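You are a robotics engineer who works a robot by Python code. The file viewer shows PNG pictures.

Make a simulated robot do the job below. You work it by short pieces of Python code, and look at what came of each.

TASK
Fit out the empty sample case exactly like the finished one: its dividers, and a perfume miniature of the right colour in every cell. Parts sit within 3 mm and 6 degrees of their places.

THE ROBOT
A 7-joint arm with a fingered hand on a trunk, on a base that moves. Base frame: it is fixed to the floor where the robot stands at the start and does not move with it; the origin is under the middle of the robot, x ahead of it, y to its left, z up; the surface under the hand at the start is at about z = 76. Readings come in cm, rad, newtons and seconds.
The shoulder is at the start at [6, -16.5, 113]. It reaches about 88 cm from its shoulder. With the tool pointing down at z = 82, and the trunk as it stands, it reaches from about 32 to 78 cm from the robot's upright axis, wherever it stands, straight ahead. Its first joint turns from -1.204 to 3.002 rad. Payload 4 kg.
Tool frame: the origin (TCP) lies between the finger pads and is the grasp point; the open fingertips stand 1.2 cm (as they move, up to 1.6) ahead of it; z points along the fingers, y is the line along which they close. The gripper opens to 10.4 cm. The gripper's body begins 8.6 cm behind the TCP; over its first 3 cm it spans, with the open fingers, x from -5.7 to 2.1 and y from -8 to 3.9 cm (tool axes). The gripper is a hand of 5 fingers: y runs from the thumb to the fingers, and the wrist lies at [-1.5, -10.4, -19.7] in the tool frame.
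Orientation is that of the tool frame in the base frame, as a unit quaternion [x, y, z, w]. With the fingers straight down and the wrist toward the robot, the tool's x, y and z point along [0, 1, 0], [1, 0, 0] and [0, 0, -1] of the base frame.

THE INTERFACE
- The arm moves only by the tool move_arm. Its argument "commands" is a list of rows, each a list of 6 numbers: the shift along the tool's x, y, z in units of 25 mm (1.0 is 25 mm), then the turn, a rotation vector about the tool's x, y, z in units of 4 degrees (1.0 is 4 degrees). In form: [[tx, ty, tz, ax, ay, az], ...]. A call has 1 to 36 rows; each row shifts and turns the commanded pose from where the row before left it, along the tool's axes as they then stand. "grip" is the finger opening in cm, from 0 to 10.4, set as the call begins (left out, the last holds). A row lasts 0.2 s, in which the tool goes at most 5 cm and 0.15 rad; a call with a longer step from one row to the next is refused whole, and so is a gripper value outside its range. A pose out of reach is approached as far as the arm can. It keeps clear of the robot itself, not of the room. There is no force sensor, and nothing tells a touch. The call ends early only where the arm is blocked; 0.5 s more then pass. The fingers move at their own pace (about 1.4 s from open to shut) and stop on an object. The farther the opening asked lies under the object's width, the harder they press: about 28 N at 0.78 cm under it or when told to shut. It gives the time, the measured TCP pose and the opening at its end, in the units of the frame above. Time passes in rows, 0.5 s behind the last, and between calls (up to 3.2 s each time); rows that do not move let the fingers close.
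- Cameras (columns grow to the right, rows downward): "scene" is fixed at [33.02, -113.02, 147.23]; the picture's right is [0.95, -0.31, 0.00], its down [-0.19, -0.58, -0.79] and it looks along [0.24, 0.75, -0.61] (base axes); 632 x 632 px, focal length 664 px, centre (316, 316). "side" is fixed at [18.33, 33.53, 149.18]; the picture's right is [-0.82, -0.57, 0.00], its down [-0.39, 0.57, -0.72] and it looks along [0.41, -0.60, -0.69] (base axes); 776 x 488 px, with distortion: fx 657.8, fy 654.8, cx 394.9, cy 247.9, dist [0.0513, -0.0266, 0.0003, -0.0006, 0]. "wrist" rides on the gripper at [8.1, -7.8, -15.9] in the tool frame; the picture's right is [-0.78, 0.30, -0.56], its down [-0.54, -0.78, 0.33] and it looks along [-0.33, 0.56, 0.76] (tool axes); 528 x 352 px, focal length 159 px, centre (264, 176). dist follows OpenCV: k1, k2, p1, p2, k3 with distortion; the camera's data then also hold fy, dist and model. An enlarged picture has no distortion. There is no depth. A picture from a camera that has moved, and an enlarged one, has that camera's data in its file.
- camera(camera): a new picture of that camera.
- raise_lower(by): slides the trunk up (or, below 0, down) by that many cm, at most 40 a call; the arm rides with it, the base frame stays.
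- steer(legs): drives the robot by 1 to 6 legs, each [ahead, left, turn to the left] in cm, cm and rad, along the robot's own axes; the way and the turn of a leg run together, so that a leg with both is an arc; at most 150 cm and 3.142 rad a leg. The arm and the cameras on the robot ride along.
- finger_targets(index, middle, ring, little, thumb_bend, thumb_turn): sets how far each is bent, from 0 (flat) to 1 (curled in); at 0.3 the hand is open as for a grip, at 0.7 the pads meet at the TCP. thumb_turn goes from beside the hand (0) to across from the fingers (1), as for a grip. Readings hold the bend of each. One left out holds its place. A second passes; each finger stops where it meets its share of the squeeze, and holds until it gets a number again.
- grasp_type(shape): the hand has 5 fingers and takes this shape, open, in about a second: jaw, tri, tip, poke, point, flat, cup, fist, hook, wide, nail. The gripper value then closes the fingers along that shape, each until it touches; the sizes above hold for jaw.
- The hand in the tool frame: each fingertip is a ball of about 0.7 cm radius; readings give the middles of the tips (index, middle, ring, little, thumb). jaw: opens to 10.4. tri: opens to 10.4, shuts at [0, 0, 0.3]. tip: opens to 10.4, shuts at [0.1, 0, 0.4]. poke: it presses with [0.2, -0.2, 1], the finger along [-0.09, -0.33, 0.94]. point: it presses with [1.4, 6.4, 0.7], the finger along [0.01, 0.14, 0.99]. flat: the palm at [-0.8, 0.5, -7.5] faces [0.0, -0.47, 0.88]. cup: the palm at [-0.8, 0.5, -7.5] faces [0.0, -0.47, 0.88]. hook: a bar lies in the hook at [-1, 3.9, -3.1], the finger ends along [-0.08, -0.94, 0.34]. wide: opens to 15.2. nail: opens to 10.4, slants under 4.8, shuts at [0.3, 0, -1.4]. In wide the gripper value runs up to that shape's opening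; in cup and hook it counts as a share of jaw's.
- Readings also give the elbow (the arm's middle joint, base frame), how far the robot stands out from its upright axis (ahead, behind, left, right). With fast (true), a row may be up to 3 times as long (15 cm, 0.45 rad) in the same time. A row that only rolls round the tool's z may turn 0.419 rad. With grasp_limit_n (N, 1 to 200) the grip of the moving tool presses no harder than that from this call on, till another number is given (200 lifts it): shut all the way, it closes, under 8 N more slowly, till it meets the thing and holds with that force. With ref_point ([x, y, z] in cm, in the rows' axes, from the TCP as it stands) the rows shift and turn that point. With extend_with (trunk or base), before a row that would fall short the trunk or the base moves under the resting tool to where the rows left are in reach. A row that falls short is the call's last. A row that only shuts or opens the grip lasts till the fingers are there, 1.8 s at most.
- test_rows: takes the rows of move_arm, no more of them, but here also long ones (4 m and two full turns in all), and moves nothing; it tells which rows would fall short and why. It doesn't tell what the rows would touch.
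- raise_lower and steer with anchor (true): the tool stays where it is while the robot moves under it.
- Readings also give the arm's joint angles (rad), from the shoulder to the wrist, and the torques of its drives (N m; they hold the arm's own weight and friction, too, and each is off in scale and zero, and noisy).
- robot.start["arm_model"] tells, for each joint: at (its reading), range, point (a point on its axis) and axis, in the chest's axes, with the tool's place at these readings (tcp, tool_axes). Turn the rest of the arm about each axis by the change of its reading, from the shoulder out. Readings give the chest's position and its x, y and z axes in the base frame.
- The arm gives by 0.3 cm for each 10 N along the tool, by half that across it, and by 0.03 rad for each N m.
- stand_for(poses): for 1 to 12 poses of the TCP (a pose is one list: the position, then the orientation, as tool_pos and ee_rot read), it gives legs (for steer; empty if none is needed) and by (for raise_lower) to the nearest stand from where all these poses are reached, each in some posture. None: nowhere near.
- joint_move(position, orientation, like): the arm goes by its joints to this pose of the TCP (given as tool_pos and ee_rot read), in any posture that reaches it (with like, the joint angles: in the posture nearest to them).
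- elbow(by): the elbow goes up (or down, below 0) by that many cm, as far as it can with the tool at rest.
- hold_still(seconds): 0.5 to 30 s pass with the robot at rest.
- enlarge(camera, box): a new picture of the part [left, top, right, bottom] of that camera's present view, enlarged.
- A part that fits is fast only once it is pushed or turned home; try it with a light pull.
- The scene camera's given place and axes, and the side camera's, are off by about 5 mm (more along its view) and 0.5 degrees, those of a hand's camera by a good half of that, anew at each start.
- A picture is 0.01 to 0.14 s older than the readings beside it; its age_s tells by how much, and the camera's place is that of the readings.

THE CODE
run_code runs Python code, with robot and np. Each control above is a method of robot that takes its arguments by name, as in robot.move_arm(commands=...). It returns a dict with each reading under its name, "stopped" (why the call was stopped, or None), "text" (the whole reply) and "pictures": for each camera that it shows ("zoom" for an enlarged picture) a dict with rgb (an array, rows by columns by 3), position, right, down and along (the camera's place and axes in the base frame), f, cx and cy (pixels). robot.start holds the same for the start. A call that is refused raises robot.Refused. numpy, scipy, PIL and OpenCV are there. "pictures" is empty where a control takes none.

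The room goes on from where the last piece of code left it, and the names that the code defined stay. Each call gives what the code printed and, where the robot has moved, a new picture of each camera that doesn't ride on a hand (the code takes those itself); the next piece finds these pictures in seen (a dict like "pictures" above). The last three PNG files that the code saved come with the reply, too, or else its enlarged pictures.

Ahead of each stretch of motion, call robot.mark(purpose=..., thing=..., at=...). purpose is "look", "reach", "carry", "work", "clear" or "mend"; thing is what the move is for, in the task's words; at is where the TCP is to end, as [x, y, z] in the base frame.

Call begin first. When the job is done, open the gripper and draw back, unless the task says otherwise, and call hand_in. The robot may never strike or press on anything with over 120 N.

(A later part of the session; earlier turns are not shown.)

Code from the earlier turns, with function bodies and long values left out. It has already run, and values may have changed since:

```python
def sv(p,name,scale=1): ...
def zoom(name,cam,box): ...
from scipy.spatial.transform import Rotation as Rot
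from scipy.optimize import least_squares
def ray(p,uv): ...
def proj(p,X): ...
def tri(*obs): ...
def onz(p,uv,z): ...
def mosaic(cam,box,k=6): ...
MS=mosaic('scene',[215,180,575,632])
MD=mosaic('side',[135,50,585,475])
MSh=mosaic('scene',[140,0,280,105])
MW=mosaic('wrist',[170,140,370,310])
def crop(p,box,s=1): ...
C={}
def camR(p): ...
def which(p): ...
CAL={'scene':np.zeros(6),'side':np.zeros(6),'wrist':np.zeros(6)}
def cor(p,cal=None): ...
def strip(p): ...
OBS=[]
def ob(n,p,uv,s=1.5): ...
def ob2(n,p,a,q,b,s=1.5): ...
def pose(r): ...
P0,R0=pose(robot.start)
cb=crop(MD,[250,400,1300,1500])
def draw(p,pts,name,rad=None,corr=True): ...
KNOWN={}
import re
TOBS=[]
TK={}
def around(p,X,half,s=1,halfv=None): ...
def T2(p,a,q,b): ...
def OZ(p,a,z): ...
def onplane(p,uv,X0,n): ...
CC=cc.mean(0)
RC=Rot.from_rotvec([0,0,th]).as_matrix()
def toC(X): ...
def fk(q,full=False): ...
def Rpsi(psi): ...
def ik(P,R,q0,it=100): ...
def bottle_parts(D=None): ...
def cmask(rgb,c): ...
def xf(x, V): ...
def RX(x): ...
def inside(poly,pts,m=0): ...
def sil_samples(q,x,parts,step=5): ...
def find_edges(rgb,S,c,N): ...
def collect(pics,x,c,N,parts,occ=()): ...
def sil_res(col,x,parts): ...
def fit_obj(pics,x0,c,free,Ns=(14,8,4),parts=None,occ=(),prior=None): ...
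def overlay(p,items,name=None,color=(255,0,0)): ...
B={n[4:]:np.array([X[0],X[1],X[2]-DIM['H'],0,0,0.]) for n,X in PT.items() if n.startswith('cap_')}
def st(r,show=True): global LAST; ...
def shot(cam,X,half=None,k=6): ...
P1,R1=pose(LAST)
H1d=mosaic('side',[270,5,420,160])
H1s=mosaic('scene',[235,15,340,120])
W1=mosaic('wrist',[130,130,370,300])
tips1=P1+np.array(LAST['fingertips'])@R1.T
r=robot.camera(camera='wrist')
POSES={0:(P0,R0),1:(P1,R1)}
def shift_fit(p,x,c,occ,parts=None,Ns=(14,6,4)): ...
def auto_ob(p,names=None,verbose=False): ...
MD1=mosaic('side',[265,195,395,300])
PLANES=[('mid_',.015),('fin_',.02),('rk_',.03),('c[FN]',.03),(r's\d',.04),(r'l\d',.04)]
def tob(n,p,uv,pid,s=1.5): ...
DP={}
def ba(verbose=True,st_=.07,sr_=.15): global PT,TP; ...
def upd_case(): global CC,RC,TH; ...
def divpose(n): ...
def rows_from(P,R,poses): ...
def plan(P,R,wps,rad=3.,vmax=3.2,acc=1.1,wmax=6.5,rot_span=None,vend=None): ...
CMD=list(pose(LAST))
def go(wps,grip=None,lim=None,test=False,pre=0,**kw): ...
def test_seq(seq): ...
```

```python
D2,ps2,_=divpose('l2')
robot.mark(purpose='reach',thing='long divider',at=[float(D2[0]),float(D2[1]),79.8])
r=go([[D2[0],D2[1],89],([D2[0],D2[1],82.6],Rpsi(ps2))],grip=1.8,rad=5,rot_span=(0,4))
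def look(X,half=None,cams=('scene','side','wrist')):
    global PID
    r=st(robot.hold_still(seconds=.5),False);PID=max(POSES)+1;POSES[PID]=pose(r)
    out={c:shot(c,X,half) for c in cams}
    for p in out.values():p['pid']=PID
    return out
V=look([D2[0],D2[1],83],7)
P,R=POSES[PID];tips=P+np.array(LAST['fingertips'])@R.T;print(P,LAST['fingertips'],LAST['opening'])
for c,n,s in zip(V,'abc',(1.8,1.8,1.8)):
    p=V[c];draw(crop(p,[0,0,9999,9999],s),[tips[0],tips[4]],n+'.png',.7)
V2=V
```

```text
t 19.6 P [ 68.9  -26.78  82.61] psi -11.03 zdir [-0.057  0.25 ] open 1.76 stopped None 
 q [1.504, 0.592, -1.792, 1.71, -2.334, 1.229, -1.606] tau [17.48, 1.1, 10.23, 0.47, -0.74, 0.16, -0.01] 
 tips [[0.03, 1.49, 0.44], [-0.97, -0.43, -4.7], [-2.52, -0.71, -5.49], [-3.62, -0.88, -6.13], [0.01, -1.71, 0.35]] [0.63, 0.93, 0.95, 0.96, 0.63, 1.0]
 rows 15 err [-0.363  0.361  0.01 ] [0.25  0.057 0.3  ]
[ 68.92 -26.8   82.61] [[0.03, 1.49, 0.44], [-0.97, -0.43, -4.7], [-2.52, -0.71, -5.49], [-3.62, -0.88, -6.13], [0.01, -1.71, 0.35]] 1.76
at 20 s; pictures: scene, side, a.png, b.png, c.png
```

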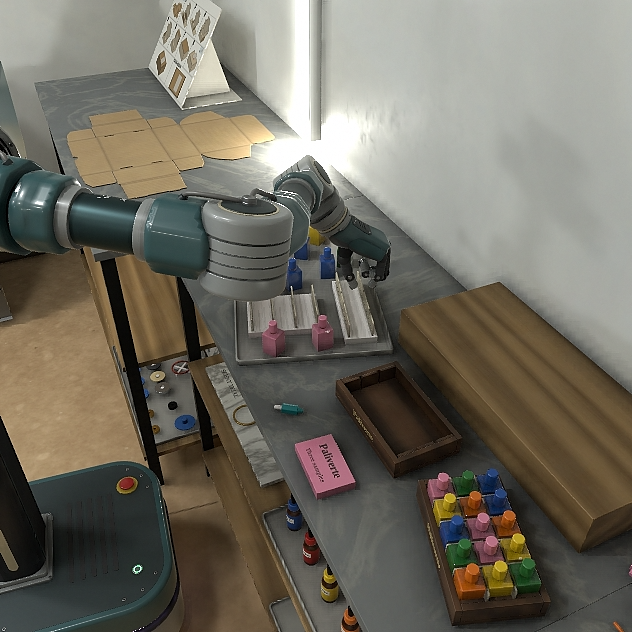

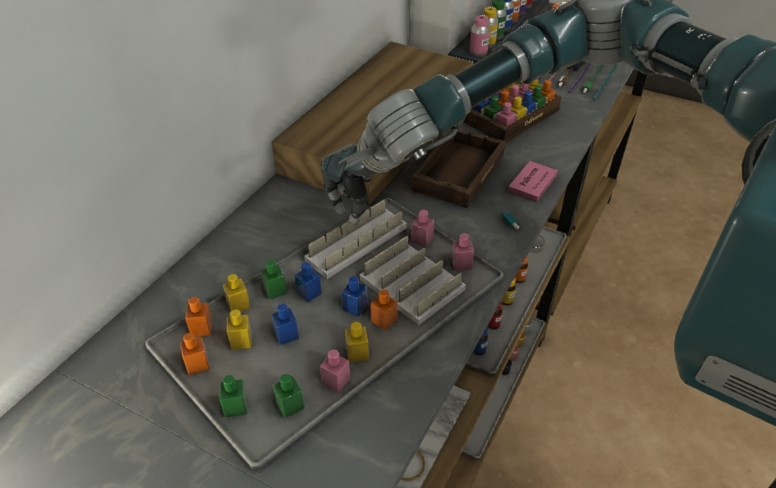

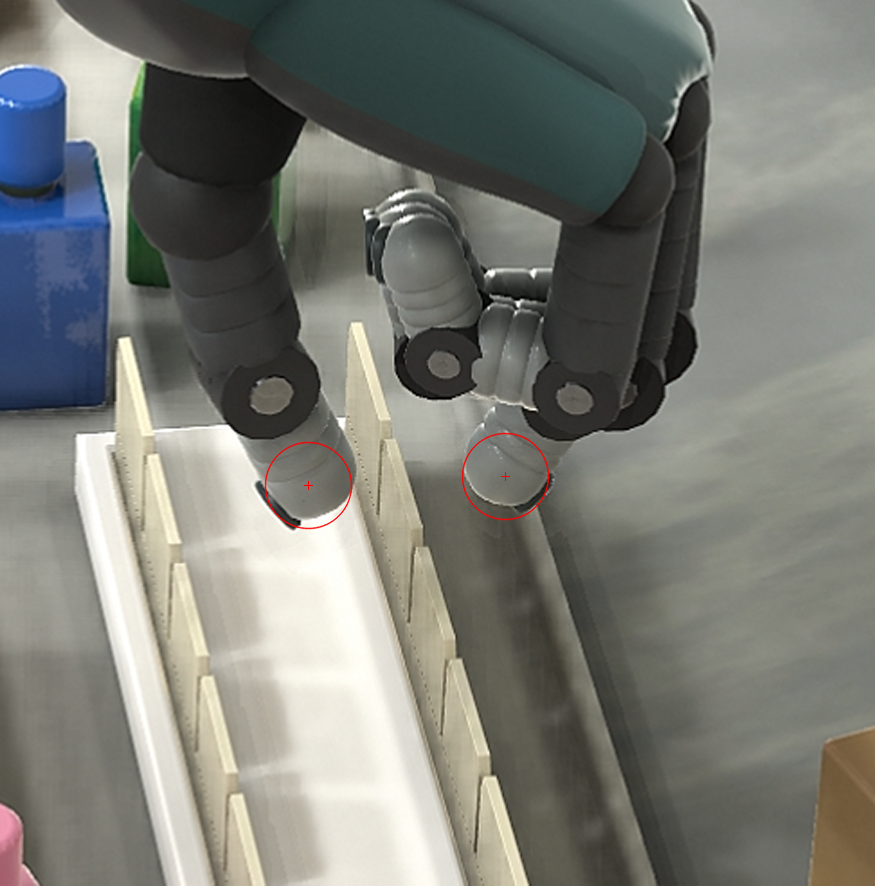

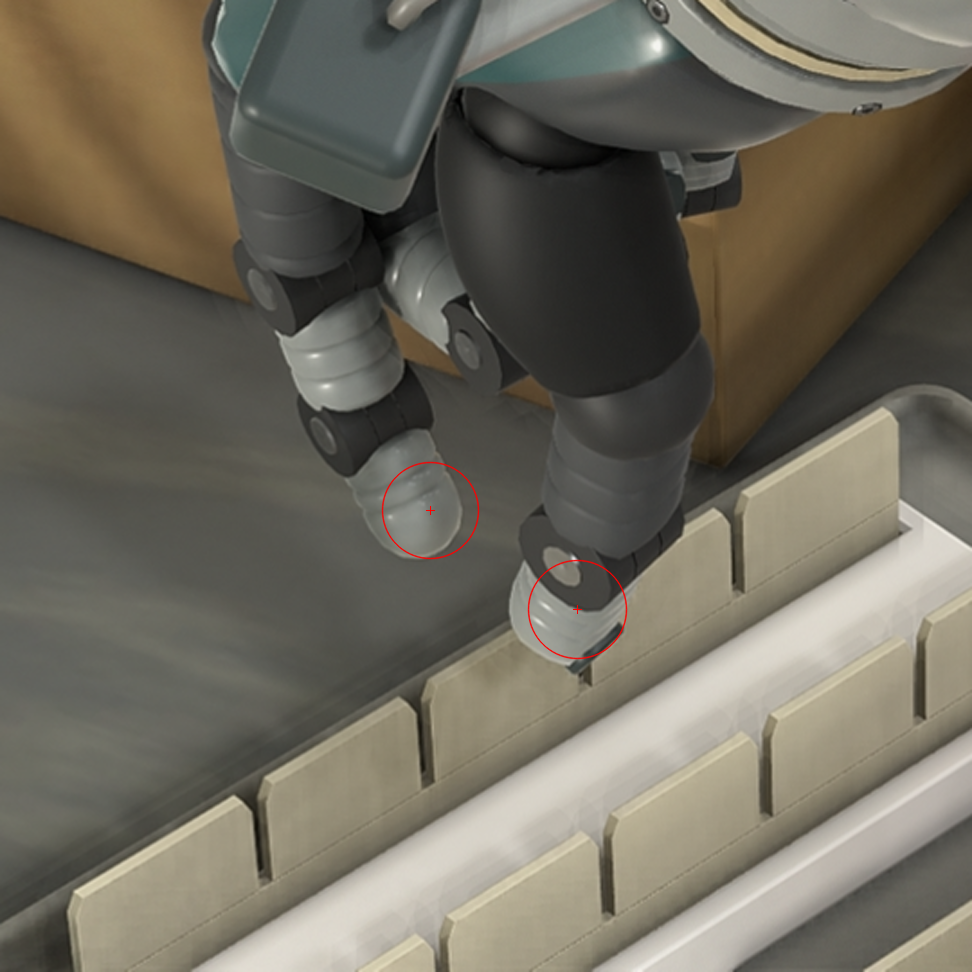

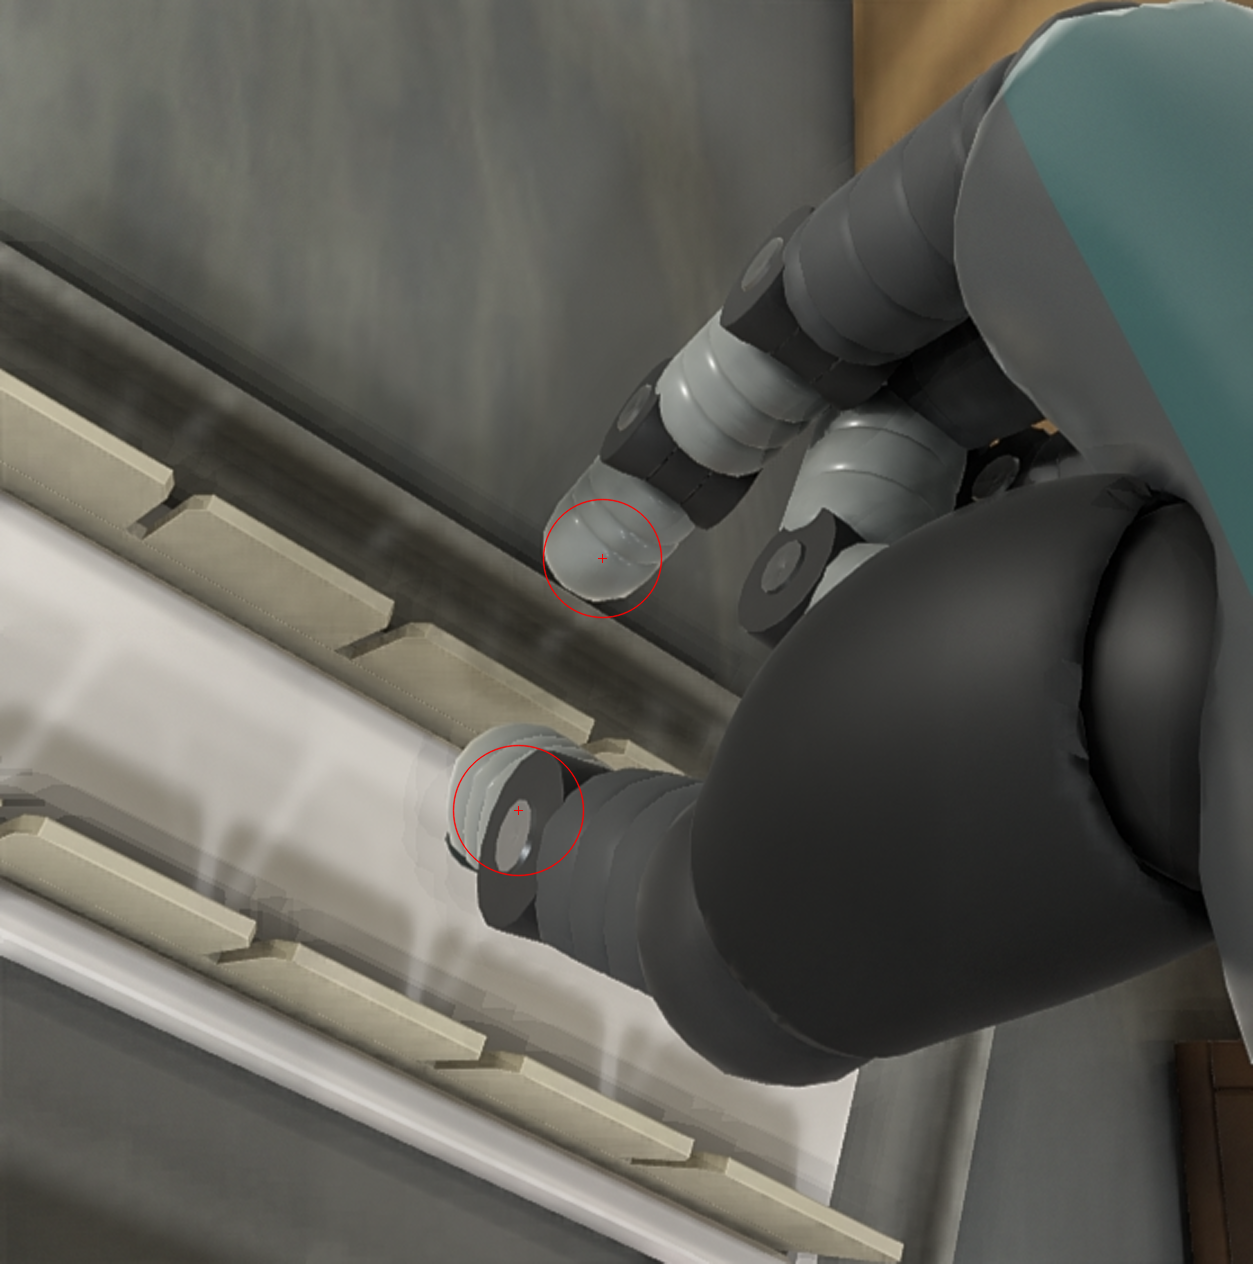

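```python
print(LAST['text'])
for row in ([0,0,0,0,0,0],[0,0,-8,0,0,0],[40,0,0,0,0,0]):
    r=robot.test_rows(commands=[row]);print({k:v for k,v in r.items() if k not in('pictures',)})
print(tips)
```

```text
time_s: 20.1
tool_pos: [68.92, -26.8, 82.61]
ee_rot: [0.772, 0.636, 0.001, -0.002]
opening: 1.76
shape: tip
bend: [0.63, 0.93, 0.95, 0.96, 0.63, 1.0]
fingertips: [[0.03, 1.49, 0.44], [-0.97, -0.43, -4.7], [-2.52, -0.71, -5.49], [-3.62, -0.88, -6.13], [0.01, -1.71, 0.35]]
joint angles: [1.504, 0.592, -1.792, 1.71, -2.334, 1.229, -1.607]
joint torques: [17.1, 1.04, 10.22, 0.39, -0.66, 0.06, -0.04]
elbow: [43.5, -53.32, 110.46]
trunk travel left (down, up): [-62.5, 28.5]
robot x, y, heading: [8.21, -19.94, 0.002]
stands out: [65.2, 24.0, 24.0, 41.2]
chest position: [8.41, -20.09, 113.0]
chest axes: [[1.0, 0.004, -0.003], [-0.004, 1.0, 0.0021], [0.003, -0.0021, 1.0]]
{'stopped': None, 'text': 'every row is in reach\nfingertips at the last pose, as now bent (base frame): [[70.5, -27.3, 82.2], [68.5, -27.8, 87.3], [67.9, -29.3, 88.1], [67.6, -30.3, 88.8], [67.4, -26.6, 82.3]]', 'every row is in reach': '', 'fingertips at the last pose, as now bent (base frame)': [[70.5, -27.3, 82.2], [68.5, -27.8, 87.3], [67.9, -29.3, 88.1], [67.6, -30.3, 88.8], [67.4, -26.6, 82.3]]}
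{'stopped': None, 'text': 'every row is in reach\nfingertips at the last pose, as now bent (base frame): [[70.5, -27.3, 102.2], [68.5, -27.8, 107.3], [67.9, -29.3, 108.1], [67.6, -30.4, 108.8], [67.4, -26.6, 102.3]]', 'every row is in reach': '', 'fingertips at the last pose, as now bent (base frame)': [[70.5, -27.3, 102.2], [68.5, -27.8, 107.3], [67.9, -29.3, 108.1], [67.6, -30.4, 108.8], [67.4, -26.6, 102.3]]}
{'stopped': None, 'text': 'would fall short: row 1 (row 1: joint 2 at its end (1 is at the shoulder); short by 69.5 cm and 0.0 rad; no clear posture reaches the last pose from here; with extend_with the robot looks for a place from which the rows are in reach)\nfingertips at the last pose, as now bent (base frame): [[90.1, 70.8, 82.2], [88.1, 70.3, 87.3], [87.5, 68.8, 88.1], [87.2, 67.7, 88.8], [87.0, 71.4, 82.3]]', 'would fall short': 'row 1 (row 1: joint 2 at its end (1 is at the shoulder); short by 69.5 cm and 0.0 rad; no clear posture reaches the last pose from here; with extend_with the robot looks for a place from which the rows are in reach)', 'fingertips at the last pose, as now bent (base frame)': [[90.1, 70.8, 82.2], [88.1, 70.3, 87.3], [87.5, 68.8, 88.1], [87.2, 67.7, 88.8], [87.0, 71.4, 82.3]]}
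[[ 70.388 -27.054  82.167]
 [ 68.317 -27.69   87.307]
 [ 67.746 -29.161  88.091]
 [ 67.37  -30.211  88.727]
 [ 67.243 -26.461  82.263]]
at 20 s; pictures: scene, side
```

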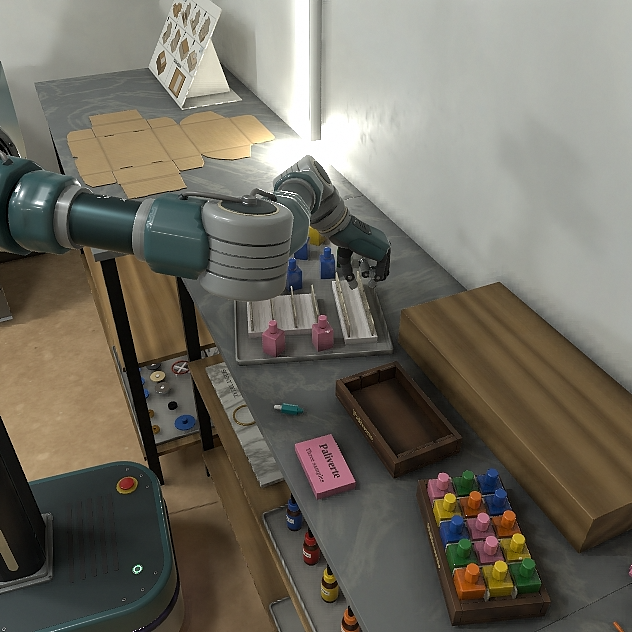

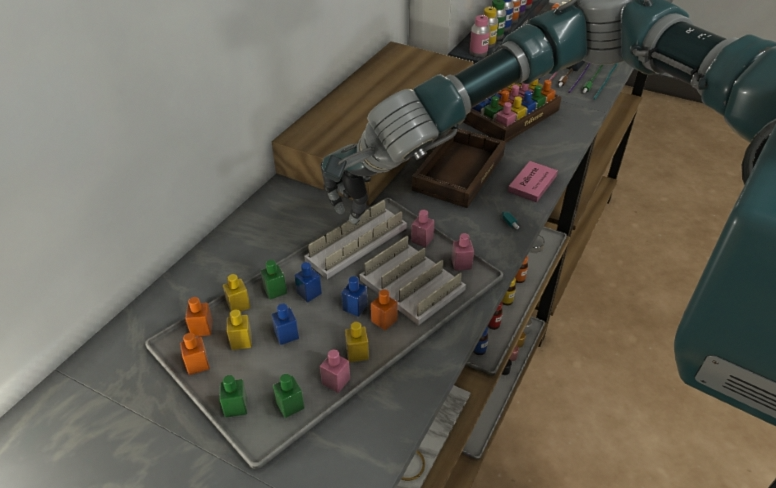

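```python
def sync():
    k='fingertips at the last pose, as now bent (base frame)'
    f=lambda row:np.array(robot.test_rows(commands=[row])[k])
    a=f([0]*6);ex=(f([120,0,0,0,0,0])-a).mean(0);ey=(f([0,120,0,0,0,0])-a).mean(0)
    M=np.stack([ex,ey,np.cross(ex,ey)/300],1)/300;U,_,V_=np.linalg.svd(M);R=U@V_
    tp=np.array(LAST['fingertips']);Ps=[(a-tp@R.T).mean(0)]
    for d in ([.013,.007,.021],[.027,.029,.009],[-.011,.018,.031]):
        Ps.append((f(list(d)+[0,0,0])-(tp+2.5*np.array(d))@R.T).mean(0))
    P=np.mean(Ps,0);print('sync',P,P-CMD[0],np.degrees(Rot.from_matrix(R@CMD[1].T).as_rotvec()));CMD[0],CMD[1]=P,R
sync()
W2=mosaic('wrist',[60,100,330,340]);W2['pid']=PID
auto_ob(W2,verbose=True)
draw(W2,[PT[k] for k in PT if not k.startswith('t0')],'a.png')
sv(shot('side',POSES[PID][0]+POSES[PID][1]@[0,-6,-12]),'b.png')
```

```text
Traceback (most recent call last):
  File "code21", line 11, in <module>
    sync()
    ~~~~^^
  File "code21", line 5, in sync
    a=f([0]*6);ex=(f([120,0,0,0,0,0])-a).mean(0);ey=(f([0,120,0,0,0,0])-a).mean(0)
                   ~^^^^^^^^^^^^^^^^^
  File "code21", line 4, in <lambda>
    f=lambda row:np.array(robot.test_rows(commands=[row])[k])
                          ~~~~~~~~~~~~~~~^^^^^^^^^^^^^^^^
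Refused: 120 is not a number from -60 to 60
at 20 s; pictures: scene, side
```

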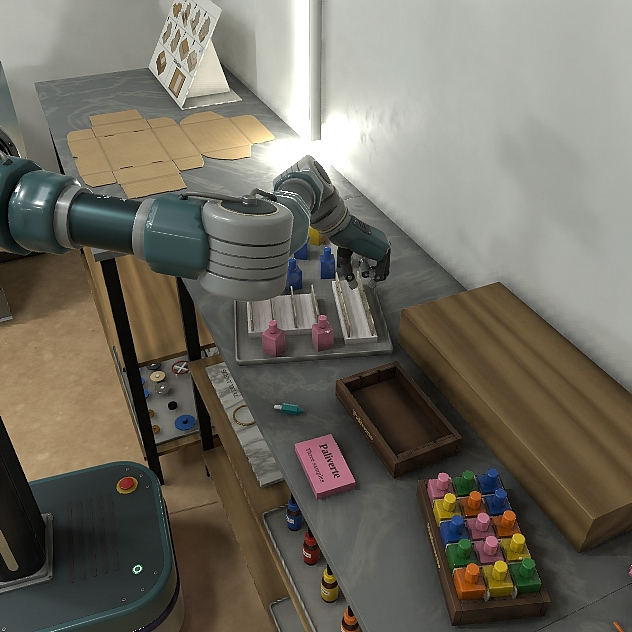

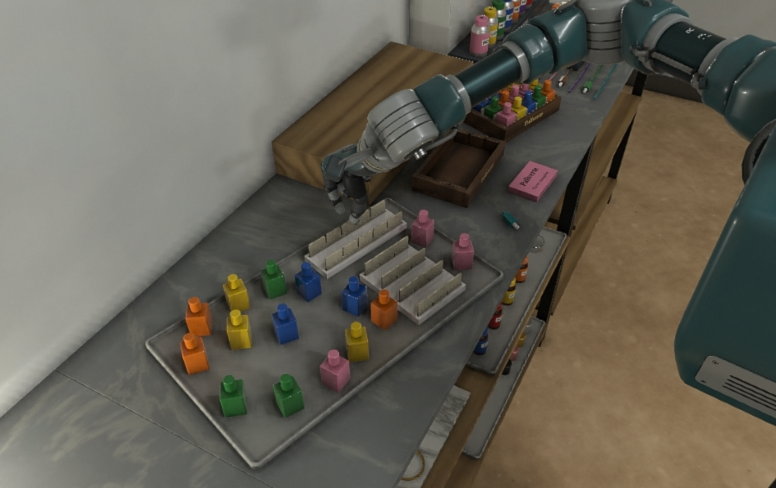

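```python
def sync():
    k='fingertips at the last pose, as now bent (base frame)'
    f=lambda row:np.array(robot.test_rows(commands=[row])[k])
    a=f([0]*6);ex=(f([58,0,0,0,0,0])-a).mean(0);ey=(f([0,58,0,0,0,0])-a).mean(0)
    M=np.stack([ex,ey,np.cross(ex,ey)/145],1)/145;U,_,V_=np.linalg.svd(M);R=U@V_
    tp=np.array(LAST['fingertips']);Ps=[(a-tp@R.T).mean(0)]
    for d in ([.013,.007,.021],[.027,.029,.009],[-.011,.018,.031]):
        Ps.append((f(list(d)+[0,0,0])-(tp+2.5*np.array(d))@R.T).mean(0))
    P=np.mean(Ps,0);print('sync',P,P-CMD[0],np.degrees(Rot.from_matrix(R@CMD[1].T).as_rotvec()));CMD[0],CMD[1]=P,R
sync()
W2=mosaic('wrist',[60,100,330,340]);W2['pid']=PID
auto_ob(W2,verbose=True)
draw(W2,[PT[k] for k in PT if not k.startswith('t0')],'a.png')
sv(shot('side',POSES[PID][0]+POSES[PID][1]@[0,-6,-12]),'b.png')
```

```text
sync [ 69.088 -26.962  82.672] [-0.175  0.179  0.072] [0.008 0.039 0.039]
b2 (array([0.921, 4.512]), np.int64(113), np.float64(25.353864044633312), np.float64(0.8432835820895522))
g3 (array([ 3.793, -1.535]), np.int64(51), np.float64(14.969894102464018), np.float64(0.7611940298507462))
p2 (array([5.474, 0.878]), np.int64(86), np.float64(32.53159648560385), np.float64(0.7226890756302521))
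y2 (array([-0.522, -0.969]), np.int64(64), np.float64(25.255981010897305), np.float64(0.8421052631578947))
b3 (array([ 3.574, -0.326]), np.int64(43), np.float64(15.465534500860372), np.float64(0.4777777777777778))
at 20 s; pictures: scene, side, a.png, b.png
```

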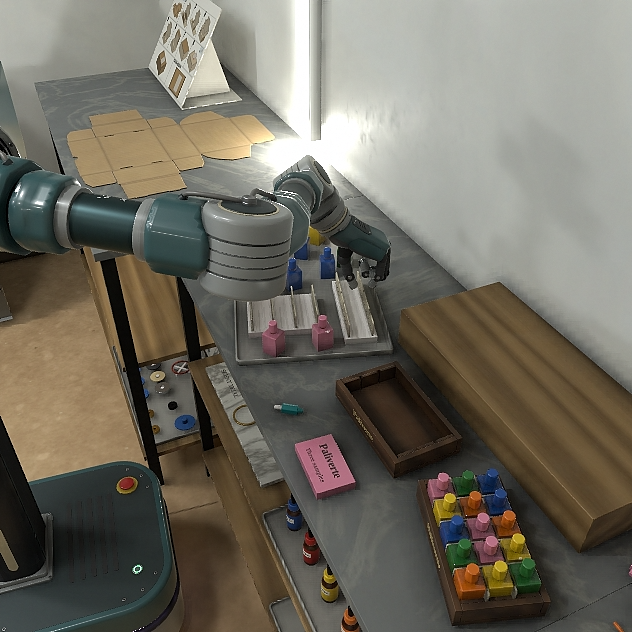

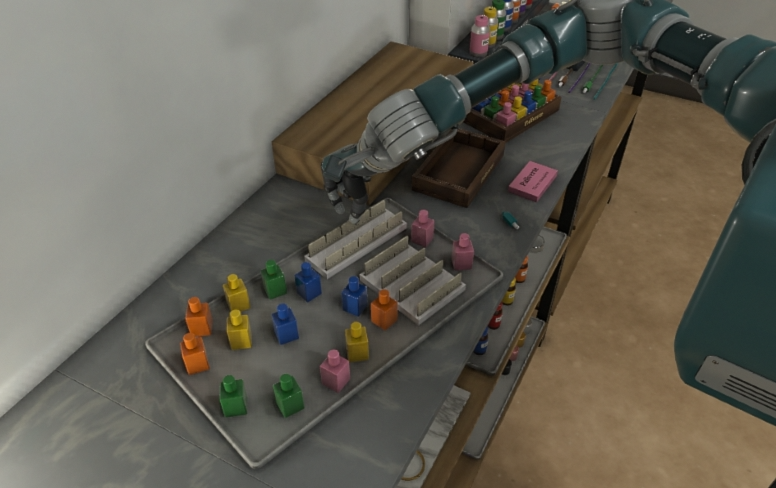

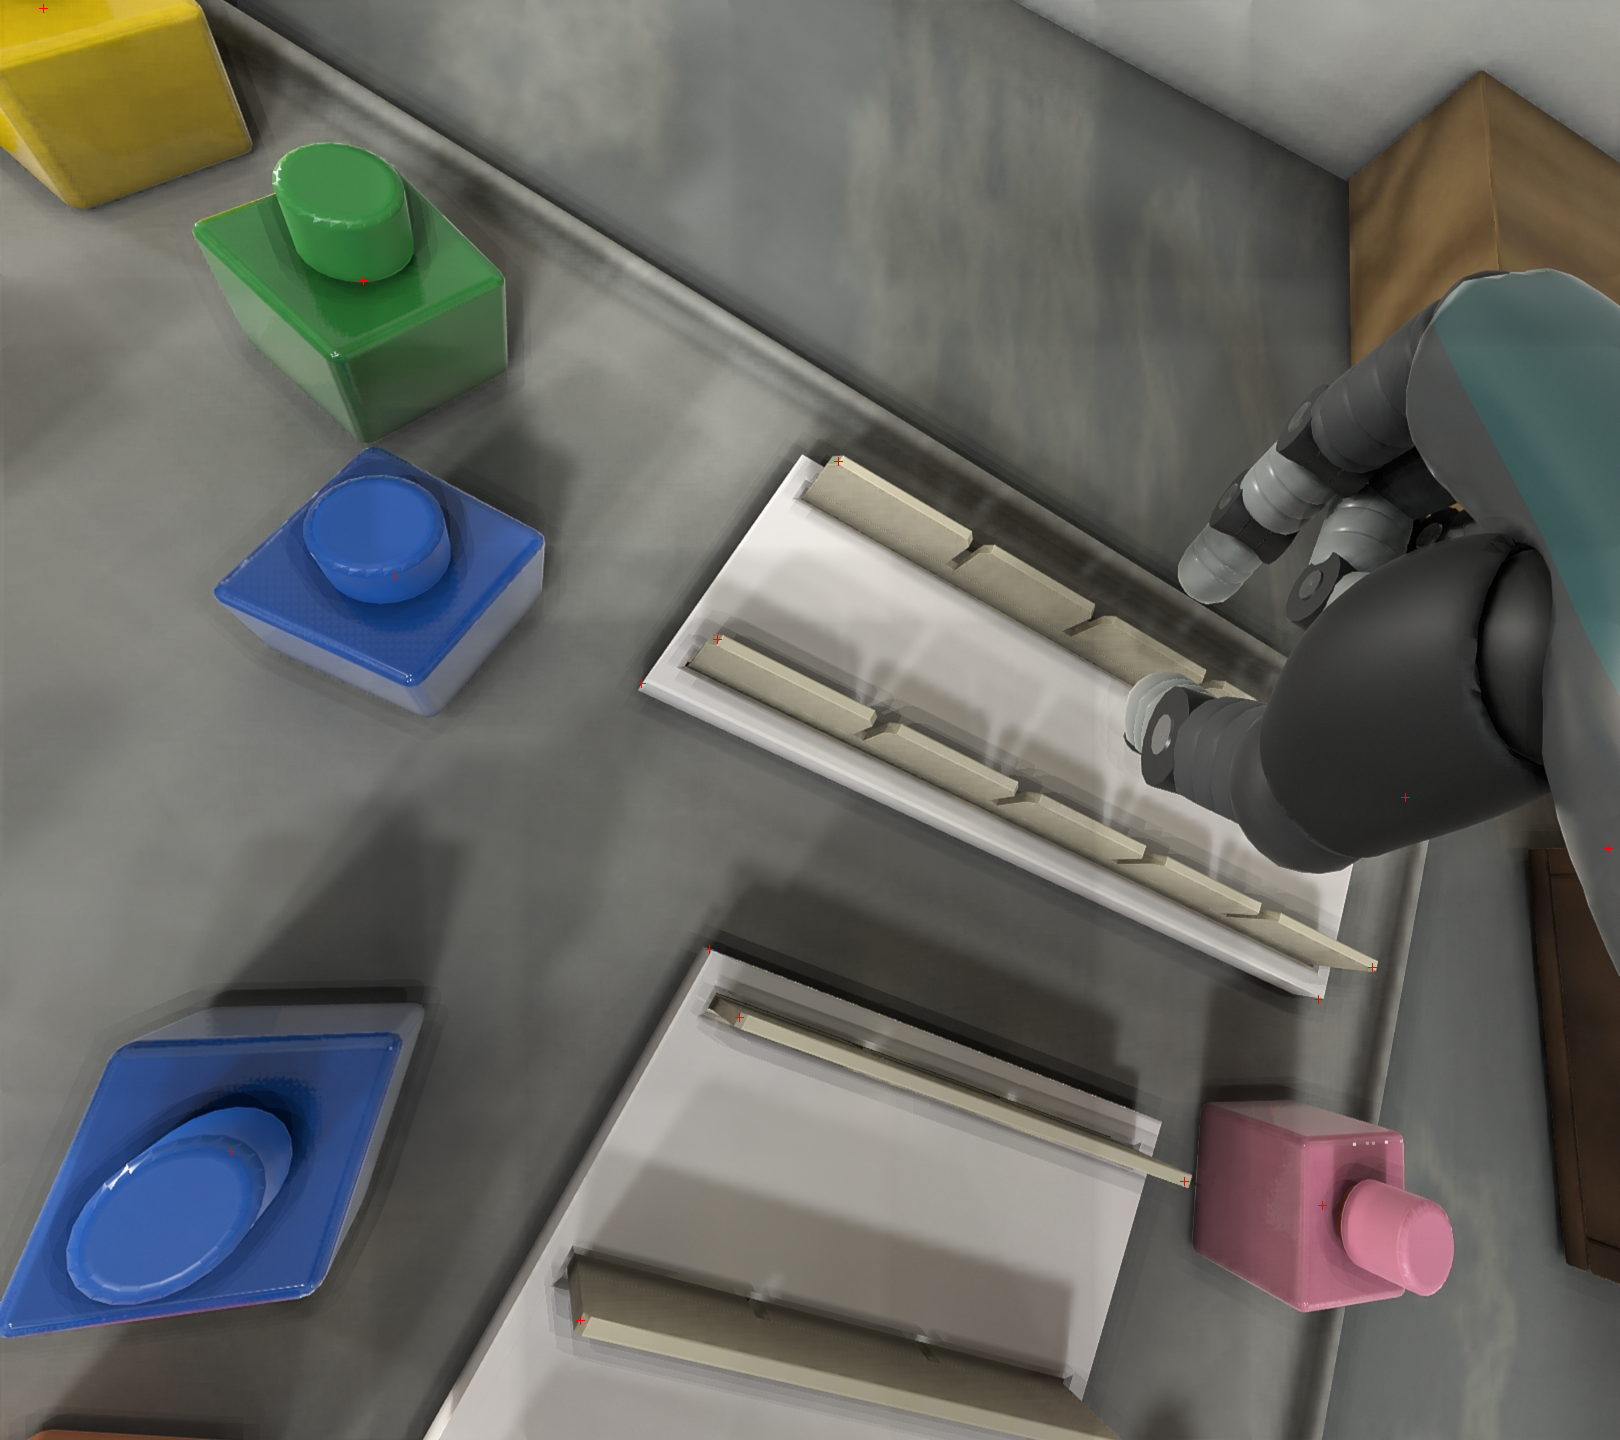

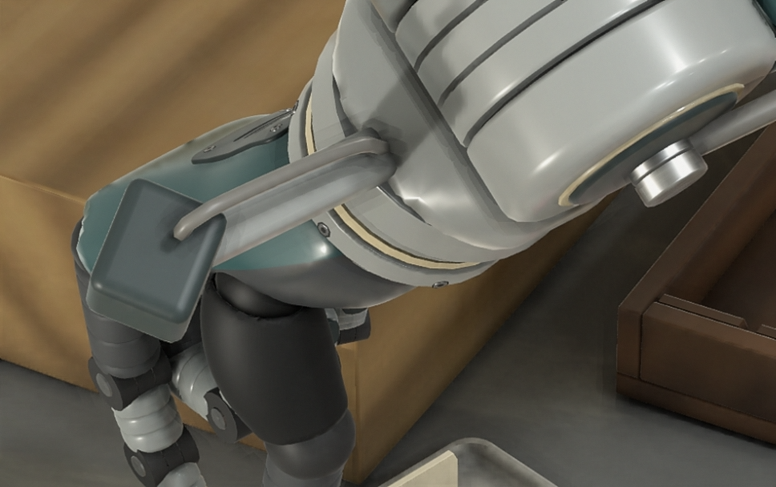

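```python
for n,a in [('l2f',(839,460)),('l1f',(719,640)),('l1n',(1377,966)),('rk_a',(641,688)),('rk_b',(1323,998)),('rk_e',(711,950)),('s4f',(743,1021)),('s4n',(1190,1183)),('s3f',(584,1327))]: ob(n,W2,a,2.5)
up=lambda p,s:crop(p,[0,0,9999,9999],s)
a_,b_,c_=[up(V2[c],1.8) for c in V2]
tob('scrW',b_,(657,10),PID,2.5);tob('scrD',b_,(867,108),PID,2.5)
tob('i2',a_,(505,465),PID,4);tob('t2',a_,(309,475),PID,4)
tob('i2',b_,(413,510),PID,4);tob('t2',b_,(560,613),PID,4)
tob('i2',c_,(600,544),PID,5);tob('t2',c_,(513,790),PID,5)
tob('thumbdisc',b_,(561,566),PID,2.5);tob('thumbdisc',c_,(513,835),PID,2.5)
tob('dip',b_,(322,434),PID,2.5);tob('dip',c_,(634,406),PID,2.5)
tob('pip',b_,(260,288),PID,2.5);tob('pip',c_,(763,263),PID,2.5)
for o in TOBS:
    if o[1]['cam']=='wrist':o[1]['pid']=o[4]
ba();upd_case()
for n in('l1','l2'):print(n,divpose(n))
```

```text
[[-0.247 -0.296 -1.108  0.065 -0.129 -0.121]
 [-0.158  0.158  0.627  0.188  0.096 -0.328]
 [ 0.037 -0.027  0.211 -0.029  0.254  0.012]]
rms 0.3985009045024803 cFL [ 57.65  -45.009  79.439] sd [0.115 0.142 0.116]
pose deltas
 [[ 0.016 -0.06   0.039 -0.018 -0.202  0.109]
 [-0.04   0.02  -0.013 -0.063  0.032 -0.104]
 [ 0.039  0.023 -0.029  0.005  0.094 -0.062]]
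{'bk1': array([ -2.355,   0.03 , -11.473]), 'dip': array([ 1.042,  2.457, -1.041]), 'i2': array([0.215, 1.486, 0.294]), 'pip': array([ 1.294,  3.301, -3.348]), 'scrD': array([ -0.438,  -7.546, -11.408]), 'scrW': array([  1.385,  -5.601, -12.852]), 't2': array([ 0.217, -1.677,  0.261]), 'thumbdisc': array([ 1.036, -2.768, -1.752])}
rk_c side [0.238 5.081]
case [ 64.004 -53.044  79.448] 7.319244468915244
l1 (array([ 65.344, -26.368,  80.16 ]), np.float64(-11.291642174439389), np.float64(15.684171734574228))
l2 (array([ 69.232, -27.137,  80.162]), np.float64(-11.372707406959023), np.float64(15.677914918831709))
at 20 s; pictures: none, as the robot has not moved
```

```python
PINCH=np.array([0.2,-0.08,0.28])
D2,ps2,_=divpose('l2')
off=POSES[PID][0]+DP[PID][:3]-CMD[0];print(off)
Rg=Rpsi(ps2-.2);Pg=D2-[0,0,.75]-Rg@PINCH-off
r=go([[Pg[0],Pg[1],81.4],(Pg,Rg)],rad=1.,vmax=1.2,acc=.6)
V=look(D2);P,R=POSES[PID]
for c,n in zip(V,'abc'): draw(up(V[c],1.5),[P+R@[.2,1.49,.29],P+R@[.2,-1.68,.26]],n+'.png',.7)
```

```text
[-0.128  0.185 -0.091]
t 21.6 P [ 69.43 -27.47  79.84] psi -11.61 zdir [-0.29   0.355] open 1.76 stopped None 
 q [1.456, 0.586, -1.812, 1.667, -2.377, 1.185, -1.592] tau [16.78, 0.51, 10.07, 0.44, -0.73, 0.14, -0.02] 
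 tips [[0.03, 1.49, 0.44], [-0.97, -0.43, -4.7], [-2.52, -0.71, -5.49], [-3.62, -0.88, -6.13], [0.01, -1.71, 0.35]] [0.63, 0.93, 0.95, 0.96, 0.63, 1.0]
 rows 6 err [0.031 0.064 0.057] [ 0.355  0.29  -0.034]
at 22 s; pictures: scene, side, a.png, b.png, c.png
```

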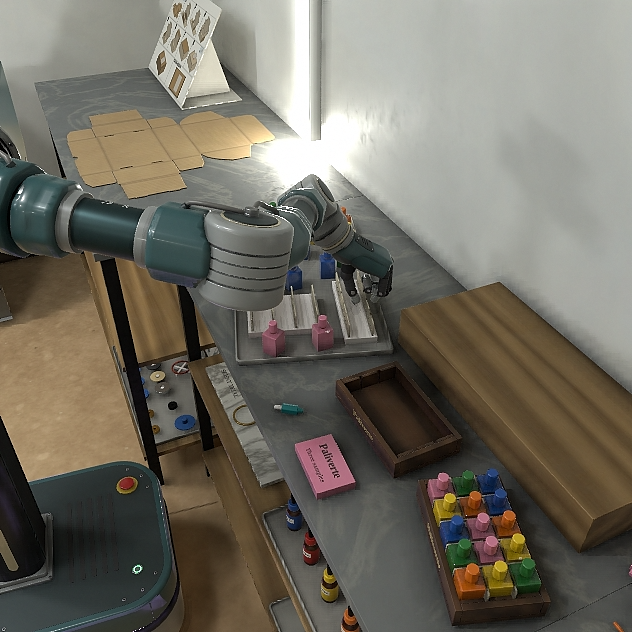

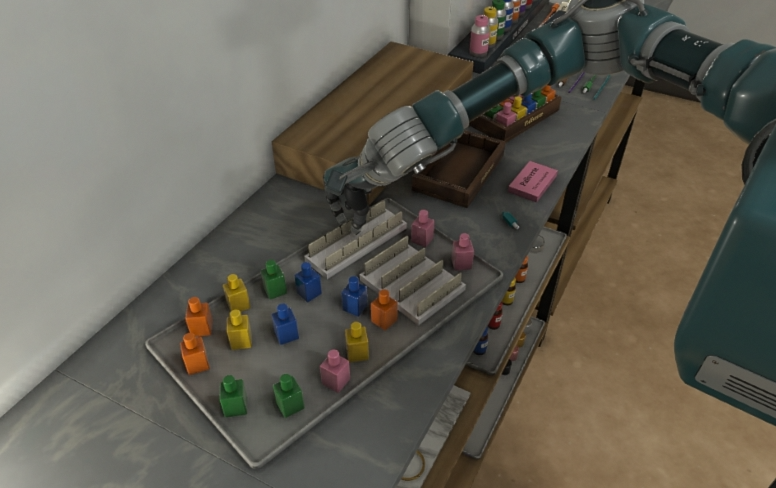

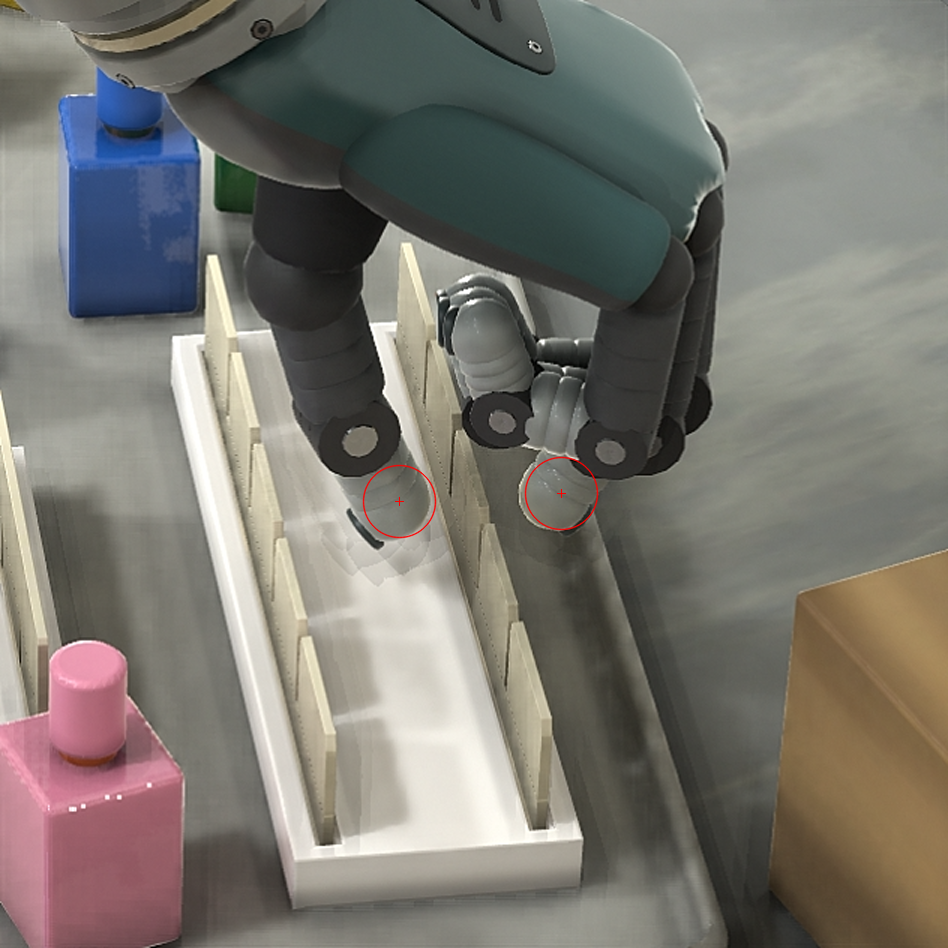

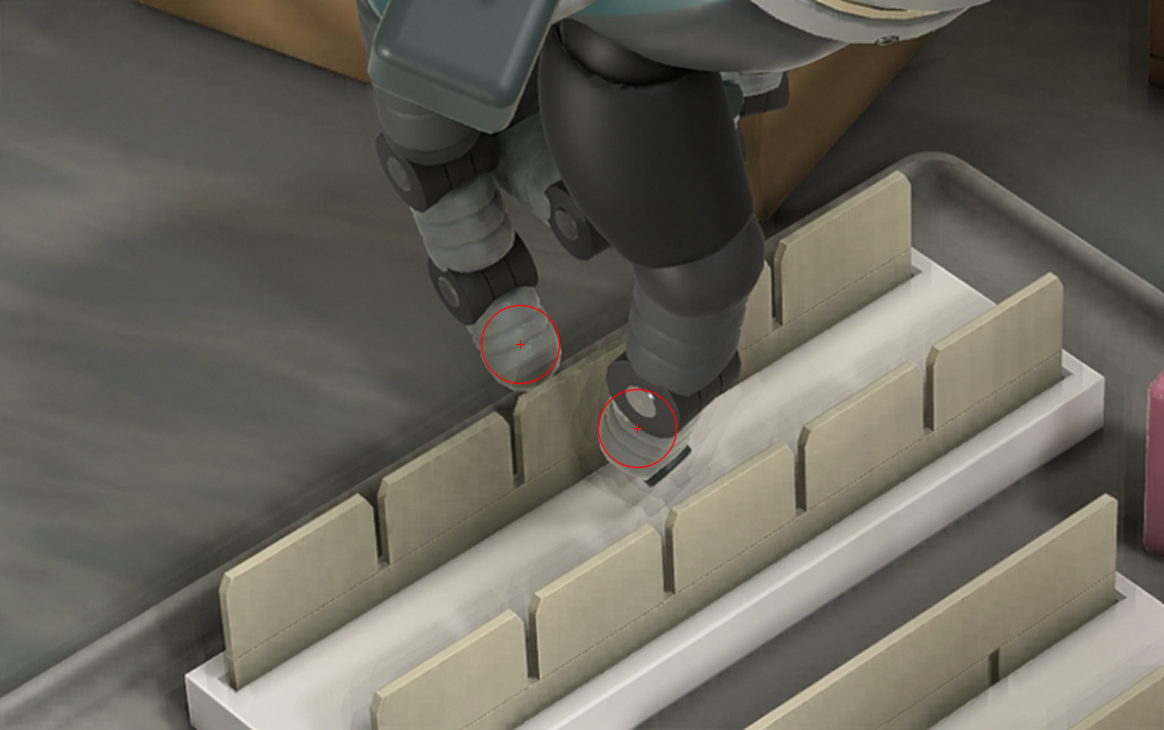

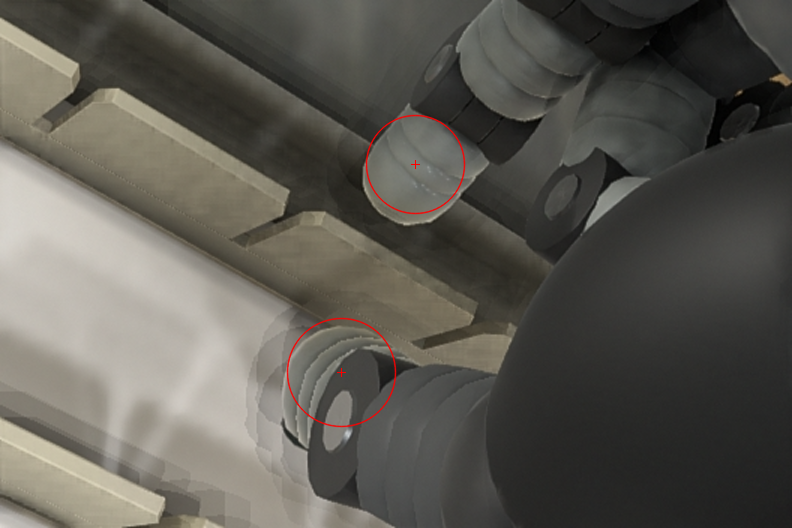

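```python
for p in (MW,W1,W2,V2['wrist'],V['wrist']):
    P,R=POSES[p['pid']];Rc=R.T@camR(p)
    print((p['position']-P)@R,np.degrees(Rot.from_matrix(Rc@(R0.T@camR(MW)).T).as_rotvec()),p['f'])
print(LAST['text'])
```

```text
[  8.07   -8.015 -15.997] [0. 0. 0.] 955.1999999999999
[  8.155  -7.77  -15.958] [ 0.062  0.068 -0.016] 955.1999999999999
[  8.144  -7.87  -16.093] [-0.022  0.037  0.025] 955.1999999999999
[  8.144  -7.87  -16.093] [-0.022  0.037  0.025] 955.1999999999999
[  8.108  -8.037 -15.96 ] [-0.091 -0.071  0.023] 955.5
time_s: 22.1
tool_pos: [69.43, -27.47, 79.84]
ee_rot: [0.775, 0.632, 0.0, -0.004]
opening: 1.76
shape: tip
bend: [0.63, 0.93, 0.95, 0.96, 0.63, 1.0]
fingertips: [[0.03, 1.49, 0.44], [-0.97, -0.43, -4.7], [-2.52, -0.71, -5.49], [-3.62, -0.88, -6.13], [0.01, -1.71, 0.35]]
joint angles: [1.456, 0.586, -1.812, 1.667, -2.377, 1.185, -1.592]
joint torques: [17.24, 1.37, 10.15, 0.53, -0.66, 0.1, -0.03]
elbow: [43.65, -53.19, 109.06]
trunk travel left (down, up): [-62.5, 28.5]
robot x, y, heading: [8.21, -19.94, 0.002]
stands out: [65.6, 24.0, 24.0, 41.2]
chest position: [8.41, -20.09, 113.0]
chest axes: [[1.0, 0.004, -0.003], [-0.004, 1.0, 0.0021], [0.003, -0.0021, 1.0]]
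at 22 s; pictures: none, as the robot has not moved
```

```python
MNT=np.array([8.12,-7.92,-16.0]);MNR=R0.T@camR(MW)
def fixw(p):
    P,R=POSES[p['pid']];Rc=R@MNR
    if 'given' not in p:p['given']=p['position']
    p.update(position=P+R@MNT,right=Rc[:,0],down=Rc[:,1],along=Rc[:,2]);return p
for o in OBS+TOBS:
    if o[1]['cam']=='wrist':fixw(o[1])
for p in (MW,W1,W2,V2['wrist'],V['wrist']):fixw(p)
CMDS={2:(np.array([69.088,-26.962,82.672]),Rpsi(-11.33)),PID:(CMD[0].copy(),CMD[1].copy())}
def look(X,half=None,cams=('scene','side','wrist')):
    global PID
    r=st(robot.hold_still(seconds=.5),False);PID=max(POSES)+1;POSES[PID]=pose(r);CMDS[PID]=(CMD[0].copy(),CMD[1].copy())
    out={c:shot(c,X,half) for c in cams}
    for p in out.values():p['pid']=PID
    if 'wrist' in out:fixw(out['wrist'])
    return out
def wmos(box):
    p=mosaic('wrist',box);p['pid']=PID;return fixw(p)
W3=wmos([60,100,330,340]);auto_ob(W3,verbose=True)
a_,b_,c_=[up(V[c],1.5) for c in V]
tob('bk1',a_,(535,46),PID,2);tob('scrD',b_,(887,40),PID,2.5);tob('thumbdisc',b_,(643,404),PID,2.5);tob('dip',b_,(447,291),PID,2.5);tob('pip',b_,(398,174),PID,2.5)
tob('thumbdisc2',a_,(359,440),PID,2);tob('thumbdisc2',up(V2['scene'],1.8),(270,395),2,2)
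tob('i2',a_,(559,493),PID,4);tob('t2',a_,(397,500),PID,4)
sv(W3,'a.png')
```

```text
b2 None
g3 (array([10.299, -0.595]), np.int64(53), np.float64(15.106554547353099), np.float64(0.7162162162162162))
p2 (array([ 4.918, -3.726]), np.int64(119), np.float64(44.050877068575424), np.float64(0.8321678321678322))
b3 (array([12.748, -0.55 ]), np.int64(64), np.float64(20.91779372381243), np.float64(0.5714285714285714))
at 22 s; pictures: a.png
```

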